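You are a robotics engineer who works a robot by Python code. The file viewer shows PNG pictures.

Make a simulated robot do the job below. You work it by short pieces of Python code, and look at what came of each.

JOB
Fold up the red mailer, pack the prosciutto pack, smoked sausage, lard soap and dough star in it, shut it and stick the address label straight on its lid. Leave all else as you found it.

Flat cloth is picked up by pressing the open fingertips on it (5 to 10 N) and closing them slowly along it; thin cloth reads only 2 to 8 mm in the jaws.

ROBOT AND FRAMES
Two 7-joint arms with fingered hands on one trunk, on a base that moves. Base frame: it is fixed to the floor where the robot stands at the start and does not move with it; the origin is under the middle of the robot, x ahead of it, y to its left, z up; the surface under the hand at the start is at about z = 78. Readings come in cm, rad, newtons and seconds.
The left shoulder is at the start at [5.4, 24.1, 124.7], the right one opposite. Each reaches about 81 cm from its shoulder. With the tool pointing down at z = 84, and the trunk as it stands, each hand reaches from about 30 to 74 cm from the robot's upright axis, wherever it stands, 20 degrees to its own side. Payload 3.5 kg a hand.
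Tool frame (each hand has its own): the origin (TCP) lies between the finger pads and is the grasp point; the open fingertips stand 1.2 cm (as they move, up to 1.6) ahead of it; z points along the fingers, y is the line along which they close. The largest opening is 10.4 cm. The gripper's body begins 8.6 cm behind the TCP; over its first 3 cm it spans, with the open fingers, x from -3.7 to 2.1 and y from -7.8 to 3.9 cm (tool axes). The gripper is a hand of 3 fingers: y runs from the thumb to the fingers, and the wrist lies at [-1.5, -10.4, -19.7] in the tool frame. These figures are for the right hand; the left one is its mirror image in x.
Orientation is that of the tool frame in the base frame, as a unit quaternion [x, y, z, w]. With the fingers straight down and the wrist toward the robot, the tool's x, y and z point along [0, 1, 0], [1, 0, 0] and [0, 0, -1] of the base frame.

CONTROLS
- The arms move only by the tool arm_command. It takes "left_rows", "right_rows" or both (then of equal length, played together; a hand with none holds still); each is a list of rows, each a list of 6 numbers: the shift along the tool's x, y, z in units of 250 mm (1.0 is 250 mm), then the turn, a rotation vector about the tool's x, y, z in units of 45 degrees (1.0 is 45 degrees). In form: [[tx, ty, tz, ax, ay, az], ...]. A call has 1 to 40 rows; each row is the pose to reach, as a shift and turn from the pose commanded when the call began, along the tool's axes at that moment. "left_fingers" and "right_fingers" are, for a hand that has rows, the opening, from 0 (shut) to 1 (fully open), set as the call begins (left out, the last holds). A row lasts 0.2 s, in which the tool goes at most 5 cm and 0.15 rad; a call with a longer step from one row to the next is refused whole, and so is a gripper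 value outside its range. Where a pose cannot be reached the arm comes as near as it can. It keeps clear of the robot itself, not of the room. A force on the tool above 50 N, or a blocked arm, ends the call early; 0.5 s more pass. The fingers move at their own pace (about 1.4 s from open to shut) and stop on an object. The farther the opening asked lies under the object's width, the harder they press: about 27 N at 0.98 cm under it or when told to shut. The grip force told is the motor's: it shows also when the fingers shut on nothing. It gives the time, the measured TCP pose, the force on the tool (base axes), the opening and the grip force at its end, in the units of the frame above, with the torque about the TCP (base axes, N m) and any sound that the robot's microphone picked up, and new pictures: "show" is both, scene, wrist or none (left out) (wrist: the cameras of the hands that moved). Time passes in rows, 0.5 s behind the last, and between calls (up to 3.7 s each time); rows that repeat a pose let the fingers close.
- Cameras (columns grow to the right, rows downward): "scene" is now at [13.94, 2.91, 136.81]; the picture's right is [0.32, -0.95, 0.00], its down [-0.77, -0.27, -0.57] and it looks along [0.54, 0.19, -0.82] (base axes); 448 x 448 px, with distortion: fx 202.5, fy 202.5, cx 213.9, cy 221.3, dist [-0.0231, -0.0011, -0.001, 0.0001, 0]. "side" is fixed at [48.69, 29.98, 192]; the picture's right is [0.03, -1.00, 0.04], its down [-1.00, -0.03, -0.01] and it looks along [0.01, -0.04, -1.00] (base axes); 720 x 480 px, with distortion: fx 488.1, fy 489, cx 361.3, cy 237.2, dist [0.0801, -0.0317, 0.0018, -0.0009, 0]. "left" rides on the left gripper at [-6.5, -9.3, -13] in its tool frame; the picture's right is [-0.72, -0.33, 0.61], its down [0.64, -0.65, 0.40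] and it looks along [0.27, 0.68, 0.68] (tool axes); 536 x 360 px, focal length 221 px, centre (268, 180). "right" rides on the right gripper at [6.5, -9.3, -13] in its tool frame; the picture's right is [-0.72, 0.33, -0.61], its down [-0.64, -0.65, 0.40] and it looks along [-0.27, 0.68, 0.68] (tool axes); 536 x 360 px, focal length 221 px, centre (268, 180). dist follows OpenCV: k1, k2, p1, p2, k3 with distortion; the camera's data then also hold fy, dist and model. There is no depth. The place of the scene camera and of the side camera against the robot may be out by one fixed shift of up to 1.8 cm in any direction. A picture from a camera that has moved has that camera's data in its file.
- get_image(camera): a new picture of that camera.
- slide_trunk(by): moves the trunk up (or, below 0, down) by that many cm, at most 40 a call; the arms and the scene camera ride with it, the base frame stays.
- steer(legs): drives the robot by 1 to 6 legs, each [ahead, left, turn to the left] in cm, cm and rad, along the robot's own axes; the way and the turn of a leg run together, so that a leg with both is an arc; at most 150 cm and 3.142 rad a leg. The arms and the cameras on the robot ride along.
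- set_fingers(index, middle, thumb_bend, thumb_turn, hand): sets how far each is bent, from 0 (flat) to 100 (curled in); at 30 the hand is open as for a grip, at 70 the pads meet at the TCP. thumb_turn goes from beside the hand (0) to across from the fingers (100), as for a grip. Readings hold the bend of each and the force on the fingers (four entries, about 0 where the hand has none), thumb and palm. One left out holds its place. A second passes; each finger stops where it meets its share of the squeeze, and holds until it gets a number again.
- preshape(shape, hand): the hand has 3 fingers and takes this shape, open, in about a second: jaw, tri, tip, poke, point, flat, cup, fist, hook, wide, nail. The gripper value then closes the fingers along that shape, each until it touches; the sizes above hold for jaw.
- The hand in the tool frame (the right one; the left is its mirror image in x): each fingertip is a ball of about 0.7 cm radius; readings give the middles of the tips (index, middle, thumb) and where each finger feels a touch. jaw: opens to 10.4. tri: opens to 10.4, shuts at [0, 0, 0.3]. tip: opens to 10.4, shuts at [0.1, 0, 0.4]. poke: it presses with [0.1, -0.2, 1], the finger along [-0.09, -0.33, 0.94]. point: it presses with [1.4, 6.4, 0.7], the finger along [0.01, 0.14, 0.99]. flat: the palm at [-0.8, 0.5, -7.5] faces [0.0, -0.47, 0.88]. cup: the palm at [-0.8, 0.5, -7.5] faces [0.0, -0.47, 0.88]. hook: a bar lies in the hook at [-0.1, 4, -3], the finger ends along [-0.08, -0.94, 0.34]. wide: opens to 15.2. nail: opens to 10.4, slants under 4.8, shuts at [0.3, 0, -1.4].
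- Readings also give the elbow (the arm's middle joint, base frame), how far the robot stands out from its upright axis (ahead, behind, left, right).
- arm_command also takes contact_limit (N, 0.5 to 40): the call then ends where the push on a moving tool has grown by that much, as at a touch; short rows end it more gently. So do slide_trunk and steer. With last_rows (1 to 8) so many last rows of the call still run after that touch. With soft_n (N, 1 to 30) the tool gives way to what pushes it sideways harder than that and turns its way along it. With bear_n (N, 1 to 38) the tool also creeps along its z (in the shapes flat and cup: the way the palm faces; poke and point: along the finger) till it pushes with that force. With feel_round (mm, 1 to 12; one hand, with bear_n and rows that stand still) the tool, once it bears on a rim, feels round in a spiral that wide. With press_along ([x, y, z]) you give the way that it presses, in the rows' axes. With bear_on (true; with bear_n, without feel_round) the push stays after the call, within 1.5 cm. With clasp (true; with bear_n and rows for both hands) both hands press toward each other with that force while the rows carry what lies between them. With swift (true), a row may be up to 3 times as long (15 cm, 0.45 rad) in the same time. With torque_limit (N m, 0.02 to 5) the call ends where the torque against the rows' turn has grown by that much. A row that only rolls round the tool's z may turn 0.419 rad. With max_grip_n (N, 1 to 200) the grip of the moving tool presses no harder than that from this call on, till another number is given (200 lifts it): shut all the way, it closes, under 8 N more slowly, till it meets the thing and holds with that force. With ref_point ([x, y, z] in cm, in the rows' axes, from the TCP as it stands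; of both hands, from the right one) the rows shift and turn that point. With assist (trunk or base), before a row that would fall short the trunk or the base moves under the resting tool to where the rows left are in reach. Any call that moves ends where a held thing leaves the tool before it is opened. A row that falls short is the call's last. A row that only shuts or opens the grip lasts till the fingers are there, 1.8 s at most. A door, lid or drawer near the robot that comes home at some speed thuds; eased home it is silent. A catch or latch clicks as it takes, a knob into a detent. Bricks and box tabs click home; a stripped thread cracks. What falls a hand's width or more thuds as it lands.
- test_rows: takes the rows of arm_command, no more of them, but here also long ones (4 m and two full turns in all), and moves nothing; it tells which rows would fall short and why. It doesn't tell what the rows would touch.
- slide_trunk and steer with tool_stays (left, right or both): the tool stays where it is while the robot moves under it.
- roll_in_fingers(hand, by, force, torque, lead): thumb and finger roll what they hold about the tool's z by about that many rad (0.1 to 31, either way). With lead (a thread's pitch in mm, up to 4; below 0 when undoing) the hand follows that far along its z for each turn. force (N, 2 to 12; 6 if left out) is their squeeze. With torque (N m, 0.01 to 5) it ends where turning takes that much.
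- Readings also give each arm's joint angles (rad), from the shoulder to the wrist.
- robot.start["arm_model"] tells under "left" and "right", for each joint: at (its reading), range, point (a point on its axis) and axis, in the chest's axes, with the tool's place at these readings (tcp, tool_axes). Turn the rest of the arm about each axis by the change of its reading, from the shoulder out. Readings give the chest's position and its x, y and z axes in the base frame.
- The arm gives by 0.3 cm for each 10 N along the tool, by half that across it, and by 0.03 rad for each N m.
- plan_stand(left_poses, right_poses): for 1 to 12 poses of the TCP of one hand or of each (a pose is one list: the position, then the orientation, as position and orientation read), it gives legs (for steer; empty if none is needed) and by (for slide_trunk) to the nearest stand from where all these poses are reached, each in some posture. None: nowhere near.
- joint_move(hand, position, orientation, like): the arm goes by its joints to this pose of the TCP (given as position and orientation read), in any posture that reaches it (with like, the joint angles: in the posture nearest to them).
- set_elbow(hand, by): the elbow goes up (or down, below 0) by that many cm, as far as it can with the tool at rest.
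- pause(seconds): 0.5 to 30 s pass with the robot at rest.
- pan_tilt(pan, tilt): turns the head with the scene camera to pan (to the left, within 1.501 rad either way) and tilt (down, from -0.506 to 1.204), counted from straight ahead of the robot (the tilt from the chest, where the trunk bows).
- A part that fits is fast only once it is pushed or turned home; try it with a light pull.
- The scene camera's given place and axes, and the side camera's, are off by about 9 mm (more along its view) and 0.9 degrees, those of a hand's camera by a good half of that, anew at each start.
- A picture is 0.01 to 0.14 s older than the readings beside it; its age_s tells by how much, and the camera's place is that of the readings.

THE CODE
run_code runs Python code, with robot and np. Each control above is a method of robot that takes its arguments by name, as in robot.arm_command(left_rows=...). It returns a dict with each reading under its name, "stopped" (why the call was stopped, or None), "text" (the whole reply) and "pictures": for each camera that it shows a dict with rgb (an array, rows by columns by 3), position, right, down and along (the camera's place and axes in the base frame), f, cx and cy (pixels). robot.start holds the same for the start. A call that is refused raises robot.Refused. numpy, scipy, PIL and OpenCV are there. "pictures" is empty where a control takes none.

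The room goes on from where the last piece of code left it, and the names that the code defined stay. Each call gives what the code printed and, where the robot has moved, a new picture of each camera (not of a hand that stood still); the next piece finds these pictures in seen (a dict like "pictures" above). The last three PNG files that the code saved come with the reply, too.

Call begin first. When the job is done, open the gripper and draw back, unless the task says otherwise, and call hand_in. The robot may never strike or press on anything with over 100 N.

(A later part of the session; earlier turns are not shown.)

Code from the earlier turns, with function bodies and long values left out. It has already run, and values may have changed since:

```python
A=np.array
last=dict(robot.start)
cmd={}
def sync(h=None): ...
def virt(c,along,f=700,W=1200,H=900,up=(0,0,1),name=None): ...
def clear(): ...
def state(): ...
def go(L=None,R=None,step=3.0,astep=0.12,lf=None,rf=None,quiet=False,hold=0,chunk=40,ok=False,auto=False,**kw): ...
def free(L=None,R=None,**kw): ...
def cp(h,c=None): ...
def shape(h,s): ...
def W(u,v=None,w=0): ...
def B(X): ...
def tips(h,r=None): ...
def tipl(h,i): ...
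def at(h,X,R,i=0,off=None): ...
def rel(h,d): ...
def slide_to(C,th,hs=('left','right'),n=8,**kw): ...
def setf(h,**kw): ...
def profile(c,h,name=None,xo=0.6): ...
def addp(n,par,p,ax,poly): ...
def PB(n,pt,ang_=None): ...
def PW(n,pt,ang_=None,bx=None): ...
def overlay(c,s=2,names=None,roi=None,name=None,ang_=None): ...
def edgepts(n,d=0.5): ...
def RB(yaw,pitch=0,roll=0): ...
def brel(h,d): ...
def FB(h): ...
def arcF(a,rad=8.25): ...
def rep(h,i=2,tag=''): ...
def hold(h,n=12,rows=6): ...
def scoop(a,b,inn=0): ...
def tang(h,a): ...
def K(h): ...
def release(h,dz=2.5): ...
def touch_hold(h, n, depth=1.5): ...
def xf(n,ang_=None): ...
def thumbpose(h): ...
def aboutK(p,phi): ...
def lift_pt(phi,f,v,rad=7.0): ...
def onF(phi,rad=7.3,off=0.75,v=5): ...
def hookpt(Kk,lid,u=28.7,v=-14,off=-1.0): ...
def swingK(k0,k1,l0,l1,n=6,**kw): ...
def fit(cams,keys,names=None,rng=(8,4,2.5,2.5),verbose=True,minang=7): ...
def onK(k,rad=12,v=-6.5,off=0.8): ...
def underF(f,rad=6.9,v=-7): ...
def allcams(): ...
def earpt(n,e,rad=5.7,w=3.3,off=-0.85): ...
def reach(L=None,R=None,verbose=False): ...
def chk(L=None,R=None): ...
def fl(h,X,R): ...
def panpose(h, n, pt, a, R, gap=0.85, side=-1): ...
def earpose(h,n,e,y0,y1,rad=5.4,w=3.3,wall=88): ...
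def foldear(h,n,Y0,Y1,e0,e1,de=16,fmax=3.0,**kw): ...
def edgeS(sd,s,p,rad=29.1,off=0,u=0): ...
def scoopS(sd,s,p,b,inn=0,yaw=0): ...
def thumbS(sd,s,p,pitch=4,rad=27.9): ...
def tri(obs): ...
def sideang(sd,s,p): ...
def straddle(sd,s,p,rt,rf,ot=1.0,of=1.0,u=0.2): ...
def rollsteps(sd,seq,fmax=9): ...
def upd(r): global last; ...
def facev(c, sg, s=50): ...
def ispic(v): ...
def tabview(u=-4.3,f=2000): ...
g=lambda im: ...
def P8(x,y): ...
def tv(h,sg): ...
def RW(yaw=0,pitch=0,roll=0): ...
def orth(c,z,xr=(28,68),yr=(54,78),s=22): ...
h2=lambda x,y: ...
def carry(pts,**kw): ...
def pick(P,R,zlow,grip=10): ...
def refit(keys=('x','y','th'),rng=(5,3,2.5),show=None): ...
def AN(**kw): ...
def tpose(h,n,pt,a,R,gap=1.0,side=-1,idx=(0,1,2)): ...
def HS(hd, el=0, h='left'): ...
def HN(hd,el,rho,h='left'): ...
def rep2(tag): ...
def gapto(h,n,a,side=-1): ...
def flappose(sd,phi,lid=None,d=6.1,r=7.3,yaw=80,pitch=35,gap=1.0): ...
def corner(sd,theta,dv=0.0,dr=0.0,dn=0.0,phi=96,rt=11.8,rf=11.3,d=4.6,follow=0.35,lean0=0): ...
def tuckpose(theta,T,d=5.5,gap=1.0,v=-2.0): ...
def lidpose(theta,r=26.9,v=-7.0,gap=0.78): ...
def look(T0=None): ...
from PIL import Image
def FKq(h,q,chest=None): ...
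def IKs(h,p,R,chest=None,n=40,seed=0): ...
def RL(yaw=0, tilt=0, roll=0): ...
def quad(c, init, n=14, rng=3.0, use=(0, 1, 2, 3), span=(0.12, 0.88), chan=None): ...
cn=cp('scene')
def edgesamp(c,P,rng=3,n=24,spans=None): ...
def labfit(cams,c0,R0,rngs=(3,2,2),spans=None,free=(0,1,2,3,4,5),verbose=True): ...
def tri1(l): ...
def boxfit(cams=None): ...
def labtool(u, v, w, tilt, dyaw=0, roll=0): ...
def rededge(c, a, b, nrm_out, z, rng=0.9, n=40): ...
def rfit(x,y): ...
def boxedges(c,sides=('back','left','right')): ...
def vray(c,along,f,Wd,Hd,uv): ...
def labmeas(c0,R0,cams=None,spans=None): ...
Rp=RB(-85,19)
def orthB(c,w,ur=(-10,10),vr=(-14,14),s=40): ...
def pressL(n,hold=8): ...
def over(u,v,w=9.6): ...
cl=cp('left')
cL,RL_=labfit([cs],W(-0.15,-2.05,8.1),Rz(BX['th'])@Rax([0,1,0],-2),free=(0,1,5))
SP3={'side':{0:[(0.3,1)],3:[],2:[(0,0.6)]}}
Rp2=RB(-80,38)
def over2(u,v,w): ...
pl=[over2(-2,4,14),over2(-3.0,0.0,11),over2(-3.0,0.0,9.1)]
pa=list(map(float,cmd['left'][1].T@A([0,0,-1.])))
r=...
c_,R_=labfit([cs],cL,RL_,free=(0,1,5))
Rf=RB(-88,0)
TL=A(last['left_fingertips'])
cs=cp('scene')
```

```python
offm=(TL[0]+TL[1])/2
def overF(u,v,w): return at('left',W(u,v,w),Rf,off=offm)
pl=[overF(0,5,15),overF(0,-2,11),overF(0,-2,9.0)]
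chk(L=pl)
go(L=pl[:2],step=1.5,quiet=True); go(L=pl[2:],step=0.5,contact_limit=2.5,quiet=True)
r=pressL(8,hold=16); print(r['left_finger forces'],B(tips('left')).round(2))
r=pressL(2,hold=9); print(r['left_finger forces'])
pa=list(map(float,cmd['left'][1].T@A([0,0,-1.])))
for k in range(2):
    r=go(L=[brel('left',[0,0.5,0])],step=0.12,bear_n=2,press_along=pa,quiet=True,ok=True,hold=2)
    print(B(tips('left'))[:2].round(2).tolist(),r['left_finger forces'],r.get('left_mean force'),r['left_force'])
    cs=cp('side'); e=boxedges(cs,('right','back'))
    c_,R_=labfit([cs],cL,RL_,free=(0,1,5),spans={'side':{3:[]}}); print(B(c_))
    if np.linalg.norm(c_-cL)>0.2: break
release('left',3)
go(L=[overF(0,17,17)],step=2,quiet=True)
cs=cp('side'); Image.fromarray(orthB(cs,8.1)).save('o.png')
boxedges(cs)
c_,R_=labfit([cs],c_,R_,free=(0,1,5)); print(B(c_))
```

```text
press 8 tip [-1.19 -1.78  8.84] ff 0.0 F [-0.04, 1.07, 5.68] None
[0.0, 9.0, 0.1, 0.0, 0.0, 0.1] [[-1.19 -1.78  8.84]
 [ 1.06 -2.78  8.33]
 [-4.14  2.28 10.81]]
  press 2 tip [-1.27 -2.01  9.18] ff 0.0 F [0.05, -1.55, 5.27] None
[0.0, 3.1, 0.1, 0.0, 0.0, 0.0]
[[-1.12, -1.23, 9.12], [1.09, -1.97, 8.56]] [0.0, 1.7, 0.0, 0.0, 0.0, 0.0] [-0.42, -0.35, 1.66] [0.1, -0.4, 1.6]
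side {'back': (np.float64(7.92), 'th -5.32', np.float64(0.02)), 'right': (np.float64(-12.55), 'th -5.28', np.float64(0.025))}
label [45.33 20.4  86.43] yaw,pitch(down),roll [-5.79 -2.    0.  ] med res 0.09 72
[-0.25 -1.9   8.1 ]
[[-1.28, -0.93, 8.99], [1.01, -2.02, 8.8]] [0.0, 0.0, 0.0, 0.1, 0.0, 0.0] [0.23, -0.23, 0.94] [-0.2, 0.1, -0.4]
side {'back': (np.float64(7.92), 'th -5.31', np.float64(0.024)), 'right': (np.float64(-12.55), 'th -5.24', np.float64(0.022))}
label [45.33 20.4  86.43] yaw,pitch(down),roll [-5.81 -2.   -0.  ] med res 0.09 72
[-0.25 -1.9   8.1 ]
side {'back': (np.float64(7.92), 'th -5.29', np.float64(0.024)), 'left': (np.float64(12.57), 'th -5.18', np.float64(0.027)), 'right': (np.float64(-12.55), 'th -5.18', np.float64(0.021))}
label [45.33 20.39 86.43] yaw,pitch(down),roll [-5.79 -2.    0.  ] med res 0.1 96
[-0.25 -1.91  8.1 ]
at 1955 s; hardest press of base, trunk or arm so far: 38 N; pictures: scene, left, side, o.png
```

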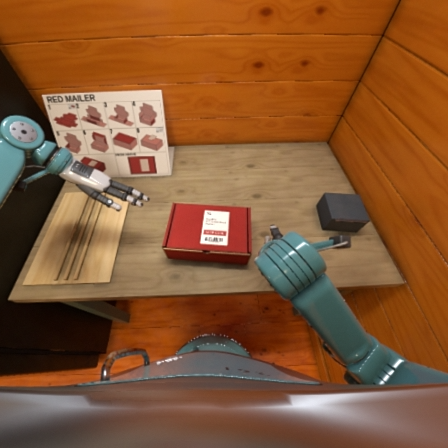

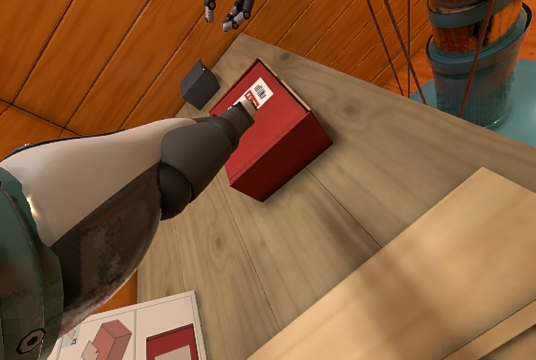

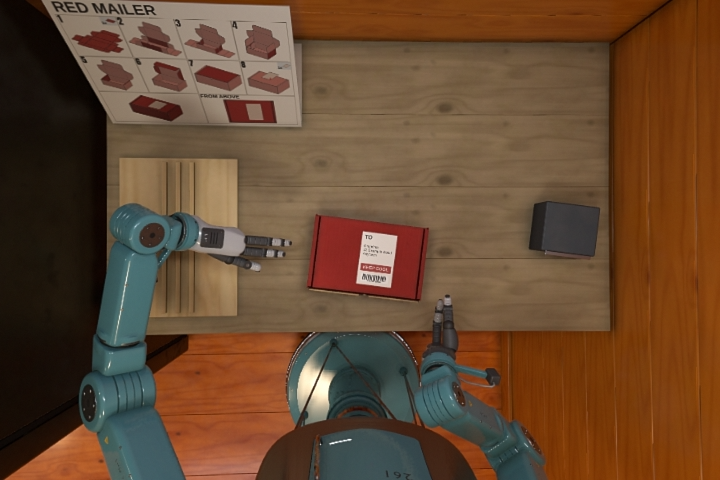

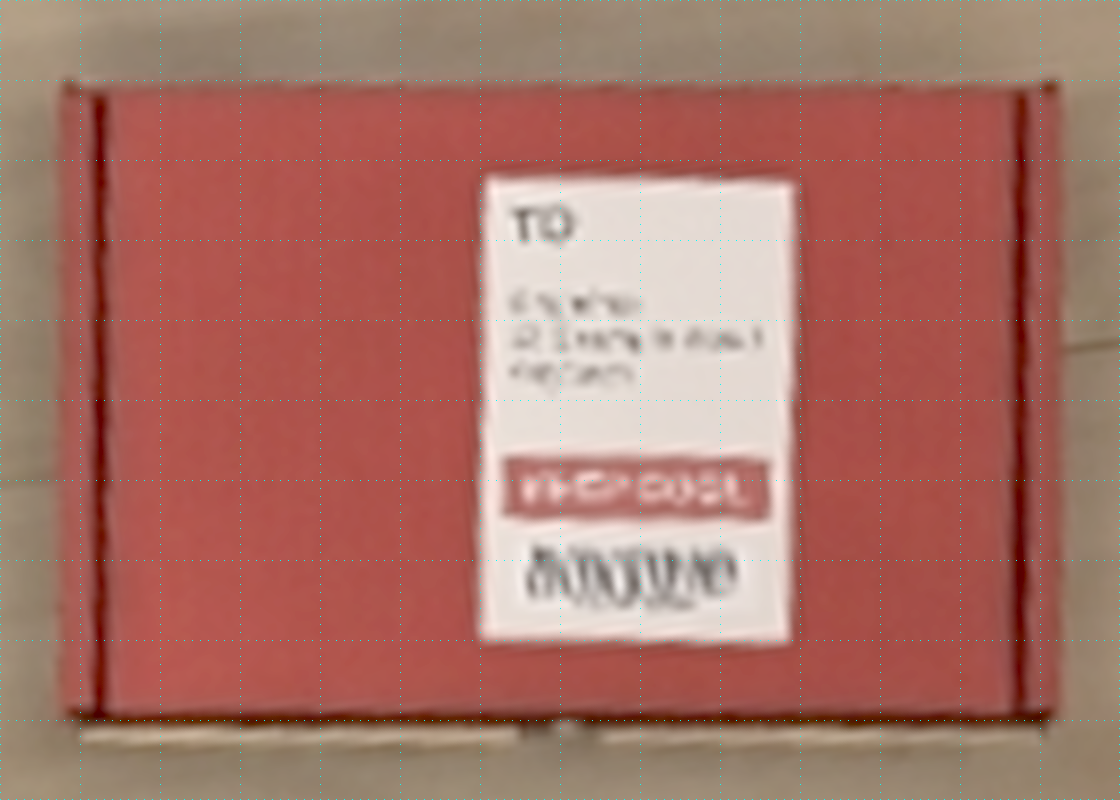

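```python
print(clear())
free(R=[(A([38,-4,101]),cmd['right'][1])],rf=0.3,step=2.0,ok=True)
go(R=[(None,None)],rf=1.0,hold=6,quiet=True,max_grip_n=200,ok=True)
free(L=[(A([44,47,102]),RB(-60,10))],step=2.0)
setf('left',index=30,middle=30,thumb_bend=30,thumb_turn=100); shape('left','jaw')
go(L=[(None,None)],lf=1.0,hold=5,quiet=True)
r=upd(robot.pause(seconds=15)); state(); print(r['text'][-500:])
cs,cn,cl,cr=cp('side'),cp('scene'),cp('left'),cp('right')
boxedges(cs); c_,R_=labfit([cs],c_,R_,free=(0,1,5)); print(B(c_))
s0=robot.start['pictures']['side']['rgb']
Image.fromarray(np.vstack([g(s0),g(cs['rgb'])])).save('cmp.png')
v1=virt(cl,W(0,0,6)-A(cl['position']),f=1300,W=1000,H=620); v2=virt(cn,W(0,0,6)-A(cn['position']),f=1800,W=1000,H=620)
Image.fromarray(g(np.vstack([v1,v2]))).save('v.png')
```

```text
(10.340000000000003, 21.76)
t=1957.1 | R p=[37.6   1.14 97.78] F=[-0.5 -0.2 -0.7] w=2.97 ff=[0.  0.  0.1 0.  0.  0. ] ERR 4.28/0.008
   > right hand out of reach, approached as far as the arm can: row 1 (row 1: joint 4, 6 at its end (1 is at the shoulder); short by 0.7 cm and 0.0 rad)
Traceback (most recent call last):
  File "code206", line 2, in <module>
    free(R=[(A([38,-4,101]),cmd['right'][1])],rf=0.3,step=2.0,ok=True)
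    ~~~~^^^^^^^^^^^^^^^^^^^^^^^^^^^^^^^^^^^^^^^^^^^^^^^^^^^^^^^^^^^^^^
  File "code11", line 36, in free
    return go(L=L,R=R,**kw)
  File "code11", line 12, in go
    r=upd(robot.arm_command(**args))
          ~~~~~~~~~~~~~~~~~^^^^^^^^
Refused: row 1 steps farther than a row can; nothing moved
at 1957 s; hardest press of base, trunk or arm so far: 38 N; pictures: scene, right, side
```

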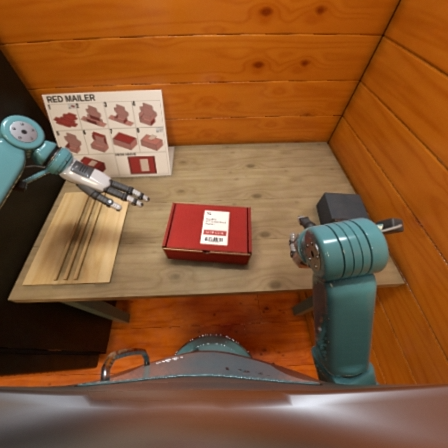

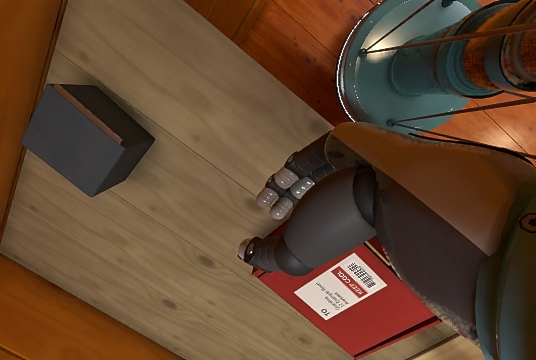

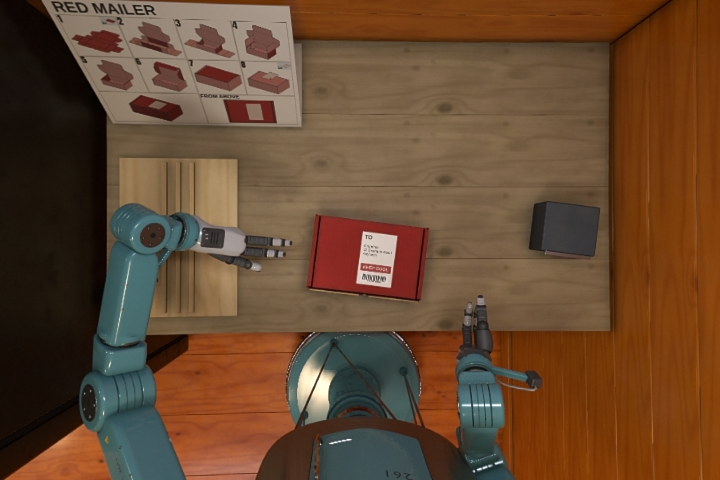

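```python
sync('right'); state()
pr=[(A([41,-4,98]),RL(-5,5))]
chk(R=pr); free(R=pr,step=1.5)
go(R=[(None,None)],rf=1.0,hold=6,quiet=True,max_grip_n=200)
pl=[(A([44,48,101]),RB(-60,10))]
chk(L=pl); free(L=pl,step=2.0)
setf('left',index=30,middle=30,thumb_bend=30,thumb_turn=100); shape('left','jaw')
go(L=[(None,None)],lf=1.0,hold=5,quiet=True)
r=upd(robot.pause(seconds=15)); state()
cs,cn,cl,cr=cp('side'),cp('scene'),cp('left'),cp('right')
boxedges(cs); c_,R_=labfit([cs],c_,R_,free=(0,1,5)); print(B(c_))
s0=robot.start['pictures']['side']['rgb']
Image.fromarray(np.vstack([g(s0),g(cs['rgb'])])).save('cmp.png')
v1=virt(cl,W(0,0,6)-A(cl['position']),f=1300,W=1000,H=620); v2=virt(cn,W(0,0,6)-A(cn['position']),f=1800,W=1000,H=620)
Image.fromarray(g(np.vstack([v1,v2]))).save('v.png')
```

```text
left [47.99 49.43 93.52] z [ 0.  0. -1.] y [-0.06 -1.   -0.  ] elb [22.57, 63.72, 108.8] q [0.843, 0.661, -0.506, 1.318, 1.471, -1.655, -1.309] flat 0.0
right [37.6   1.14 97.78] z [ 0.91 -0.12 -0.4 ] y [-0.41 -0.05 -0.91] elb [5.48, -1.06, 94.94] q [0.052, 0.002, -0.349, 2.512, -0.325, -2.014, -2.941] jaw 2.97
clear [10.44 28.46] chest [2.21, 22.02, 125.54]
right hand would fall short: row 1 (row 1: joint 4, 6 at its end (1 is at the shoulder); short by 5.8 cm and 0.314 rad; another posture of the arm reaches the last pose; with assist the robot looks for a place from which the rows are in reach)
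Traceback (most recent call last):
  File "code207", line 3, in <module>
    chk(R=pr); free(R=pr,step=1.5)
    ~~~^^^^^^
  File "code57", line 9, in chk
    if not reach(L,R): raise Stop('not in reach')
                       ^^^^^^^^^^^^^^^^^^^^^^^^^^
Stop: not in reach
at 1957 s; hardest press of base, trunk or arm so far: 38 N; pictures: scene, side
```

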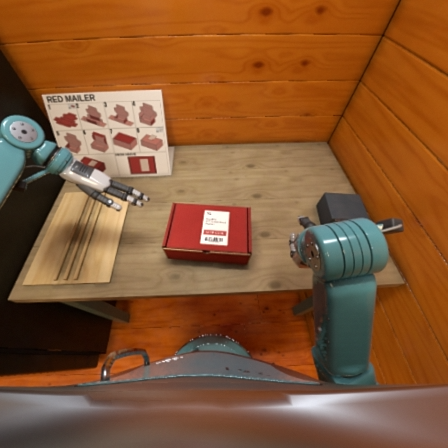

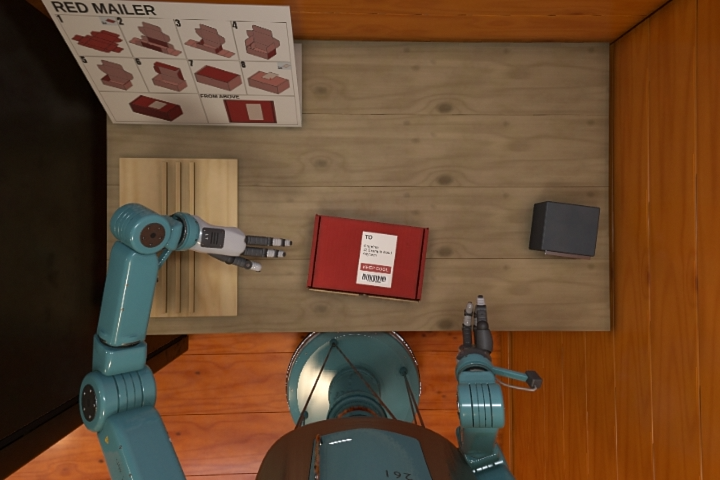

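```python
p0,R0r=cmd['right']
q=A(last['right_joint angles'])
cands=[]
for dq in ([0.1,0.1,0,-0.25,0.2,0.35,0.5],[0.15,0.1,0,-0.3,0.3,0.4,0.9],[0.1,0.05,0,-0.2,0,0.3,0.3]):
    pp,RR,_=FKq('right',q+A(dq)); print(pp.round(1),RR[:,2].round(2),RR[:,1].round(2)); cands.append((pp,RR))
done=False
for cnd in cands:
    if cnd[0][2]>96.5 and cnd[0][1]<1.5 and reach(R=[cnd]):
        free(R=[cnd],step=1.5,astep=0.08); done=True; break
print(done)
go(R=[(None,None)],rf=1.0,hold=6,quiet=True,max_grip_n=200,ok=True)
pl=[(A([44,48,101]),RB(-60,10))]
chk(L=pl); free(L=pl,step=2.0)
setf('left',index=30,middle=30,thumb_bend=30,thumb_turn=100); shape('left','jaw')
go(L=[(None,None)],lf=1.0,hold=5,quiet=True)
r=upd(robot.pause(seconds=15)); state()
cs,cn,cl,cr=cp('side'),cp('scene'),cp('left'),cp('right')
boxedges(cs); c_,R_=labfit([cs],c_,R_,free=(0,1,5)); print(B(c_))
s0=robot.start['pictures']['side']['rgb']
Image.fromarray(np.vstack([g(s0),g(cs['rgb'])])).save('cmp.png')
v1=virt(cl,W(0,0,6)-A(cl['position']),f=1300,W=1000,H=620); v2=virt(cn,W(0,0,6)-A(cn['position']),f=1800,W=1000,H=620)
Image.fromarray(g(np.vstack([v1,v2]))).save('v.png')
```

```text
[45.4  2.6 95.7] [ 0.93 -0.22 -0.28] [-0.22  0.28 -0.94]
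[46.4  3.9 95.2] [ 0.86 -0.34 -0.37] [-0.11  0.6  -0.8 ]
[45.3  0.3 98.8] [ 0.95 -0.26 -0.19] [-0.18  0.08 -0.98]
t=1959.1 | R p=[45.33  0.43 98.77] F=[-0.2  1.5  0.3] w=2.97 ff=[0.  0.1 0.1 0.  0.  0. ]
True
t=1967.7 | L p=[ 43.94  48.28 101.01] F=[ 0.3 -0.7 -0.6] w=0.00 ff=[0.  0.  0.  0.  0.  0.1]
left elbow [15.58, 65.6, 104.56] [ 9.04 22.56] None
left jaw bend [31.0, 30.0, 31.0, 95.0] tips [[-0.56, 5.95, 0.35], [1.07, 6.0, 0.44], [-0.27, -5.88, 0.21]] w 10.15
left [ 43.97  48.32 100.98] z [ 0.07 -0.15 -0.99] y [ 0.41 -0.9   0.17] elb [15.54, 65.29, 104.81] q [0.485, 0.689, -0.03, 1.864, 1.407, -1.571, -0.703] jaw 9.63
right [45.29  0.42 98.77] z [ 0.95 -0.26 -0.19] y [-0.18  0.08 -0.98] elb [10.69, -7.21, 95.99] q [0.225, 0.213, -0.456, 2.307, -0.23, -1.766, -2.457] jaw 9.72
clear [ 9.04 22.56] chest [2.04, 22.13, 125.43]
side {'back': (np.float64(7.92), 'th -5.32', np.float64(0.018)), 'left': (np.float64(12.56), 'th -5.32', np.float64(0.024)), 'right': (np.float64(-12.55), 'th -5.26', np.float64(0.023))}
label [45.33 20.39 86.43] yaw,pitch(down),roll [-5.79 -2.    0.  ] med res 0.11 96
[-0.25 -1.91  8.1 ]
at 1988 s; hardest press of base, trunk or arm so far: 38 N; pictures: scene, right, left, side, cmp.png, v.png
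```

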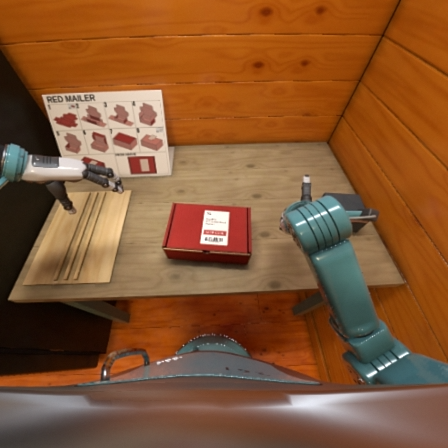

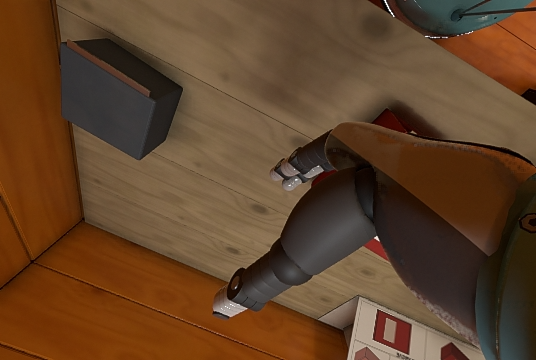

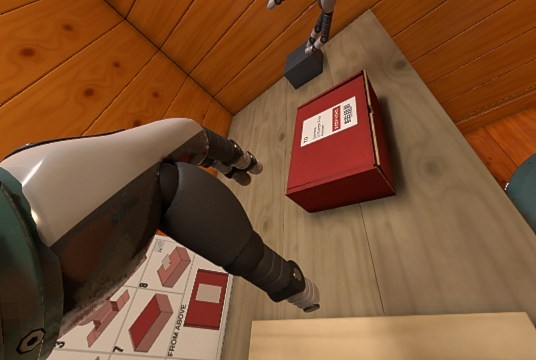

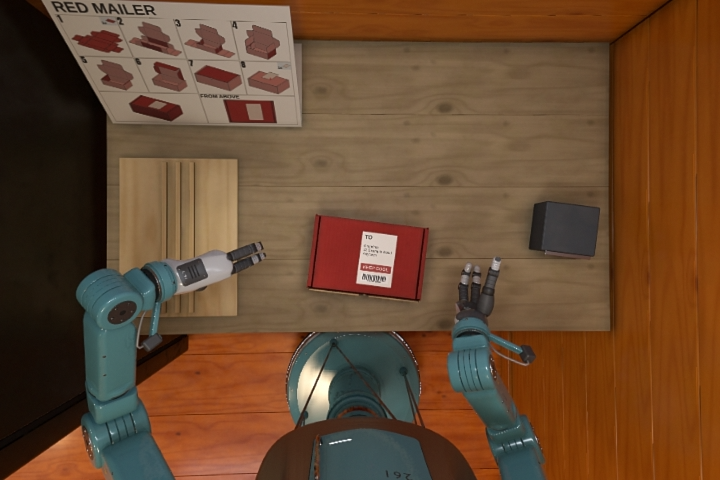

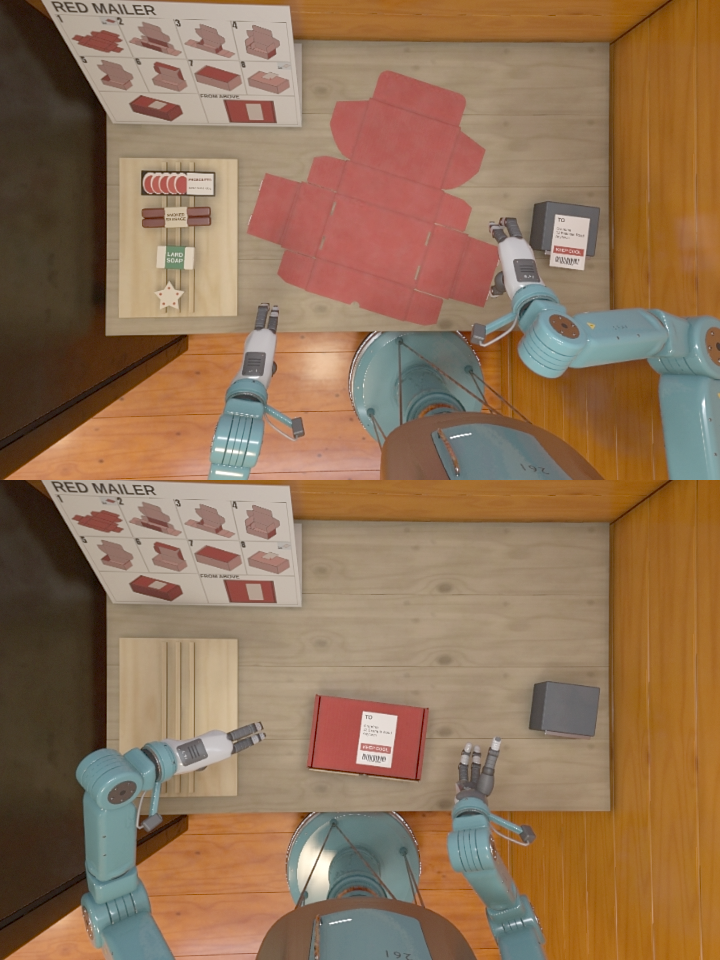

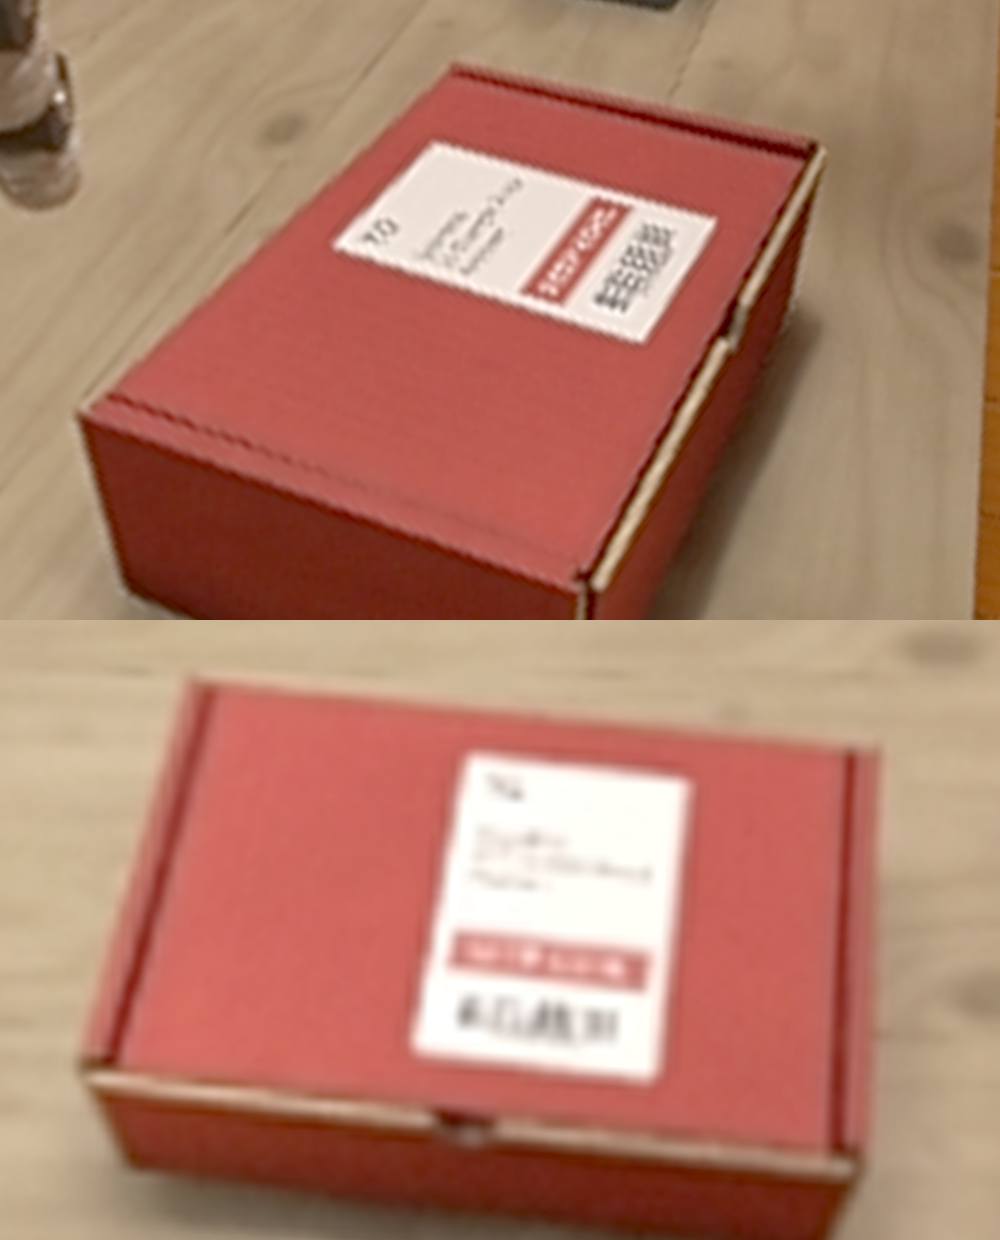

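```python
print(last['trunk travel left (down, up)'])
up=min(9,last['trunk travel left (down, up)'][1]-0.5)
if up>1:
    r=upd(robot.slide_trunk(by=float(up))); print(r['stopped']); sync('left'); sync('right')
state()
r=upd(robot.pause(seconds=3)); print(r['left_force'],r['right_force'],r.get('hardest press of base, trunk or arm so far'))
cs=cp('side'); boxedges(cs); c_,R_=labfit([cs],c_,R_,free=(0,1,5)); print(B(c_))
```

```text
[-34.9, 40.5]
None
left [ 44.01  48.12 110.11] z [ 0.07 -0.15 -0.99] y [ 0.41 -0.9   0.17] elb [14.59, 67.36, 116.87] q [0.529, 0.81, -0.213, 1.787, 1.501, -1.422, -0.709] jaw 9.63
right [ 45.36   0.33 107.7 ] z [ 0.95 -0.26 -0.19] y [-0.17  0.08 -0.98] elb [15.72, -16.44, 111.12] q [0.492, 0.565, -0.808, 2.244, 0.066, -1.775, -1.979] jaw 9.72
clear [ 6.34 12.46] chest [0.38, 22.05, 134.3]
[0.4, 0.3, 0.6] [0.0, 0.2, -0.4] 38 N
side {'back': (np.float64(7.92), 'th -5.29', np.float64(0.02)), 'left': (np.float64(12.57), 'th -5.17', np.float64(0.03)), 'right': (np.float64(-12.55), 'th -5.18', np.float64(0.022))}
label [45.33 20.39 86.43] yaw,pitch(down),roll [-5.79 -2.    0.  ] med res 0.11 96
[-0.25 -1.91  8.1 ]
at 1995 s; hardest press of base, trunk or arm so far: 38 N; pictures: scene, right, left, side
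```

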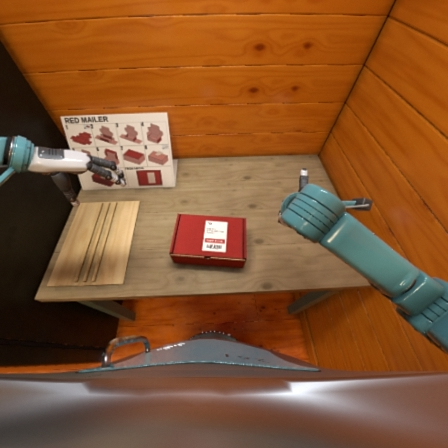

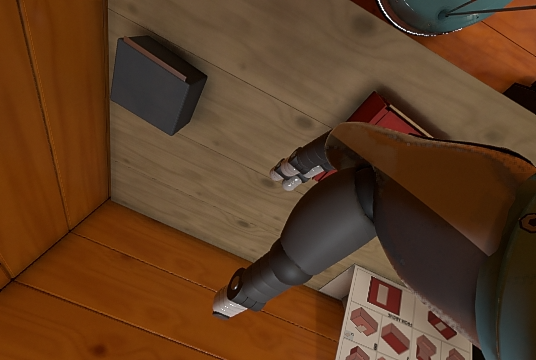

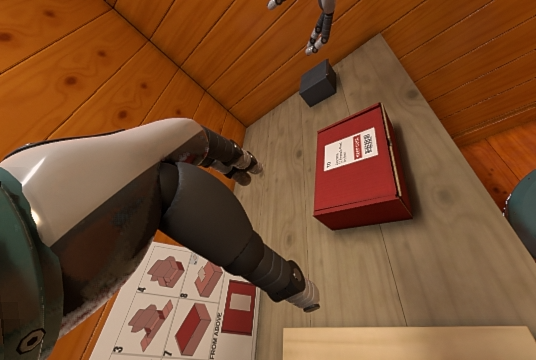

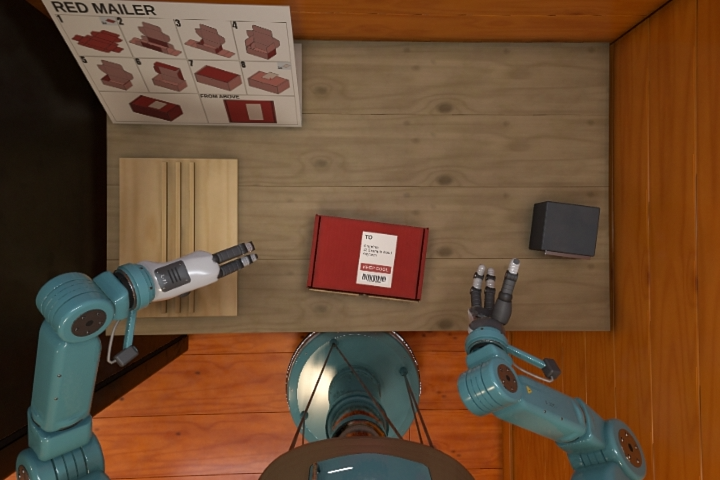

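Request:
hand_in()

```text
Handed in.
```

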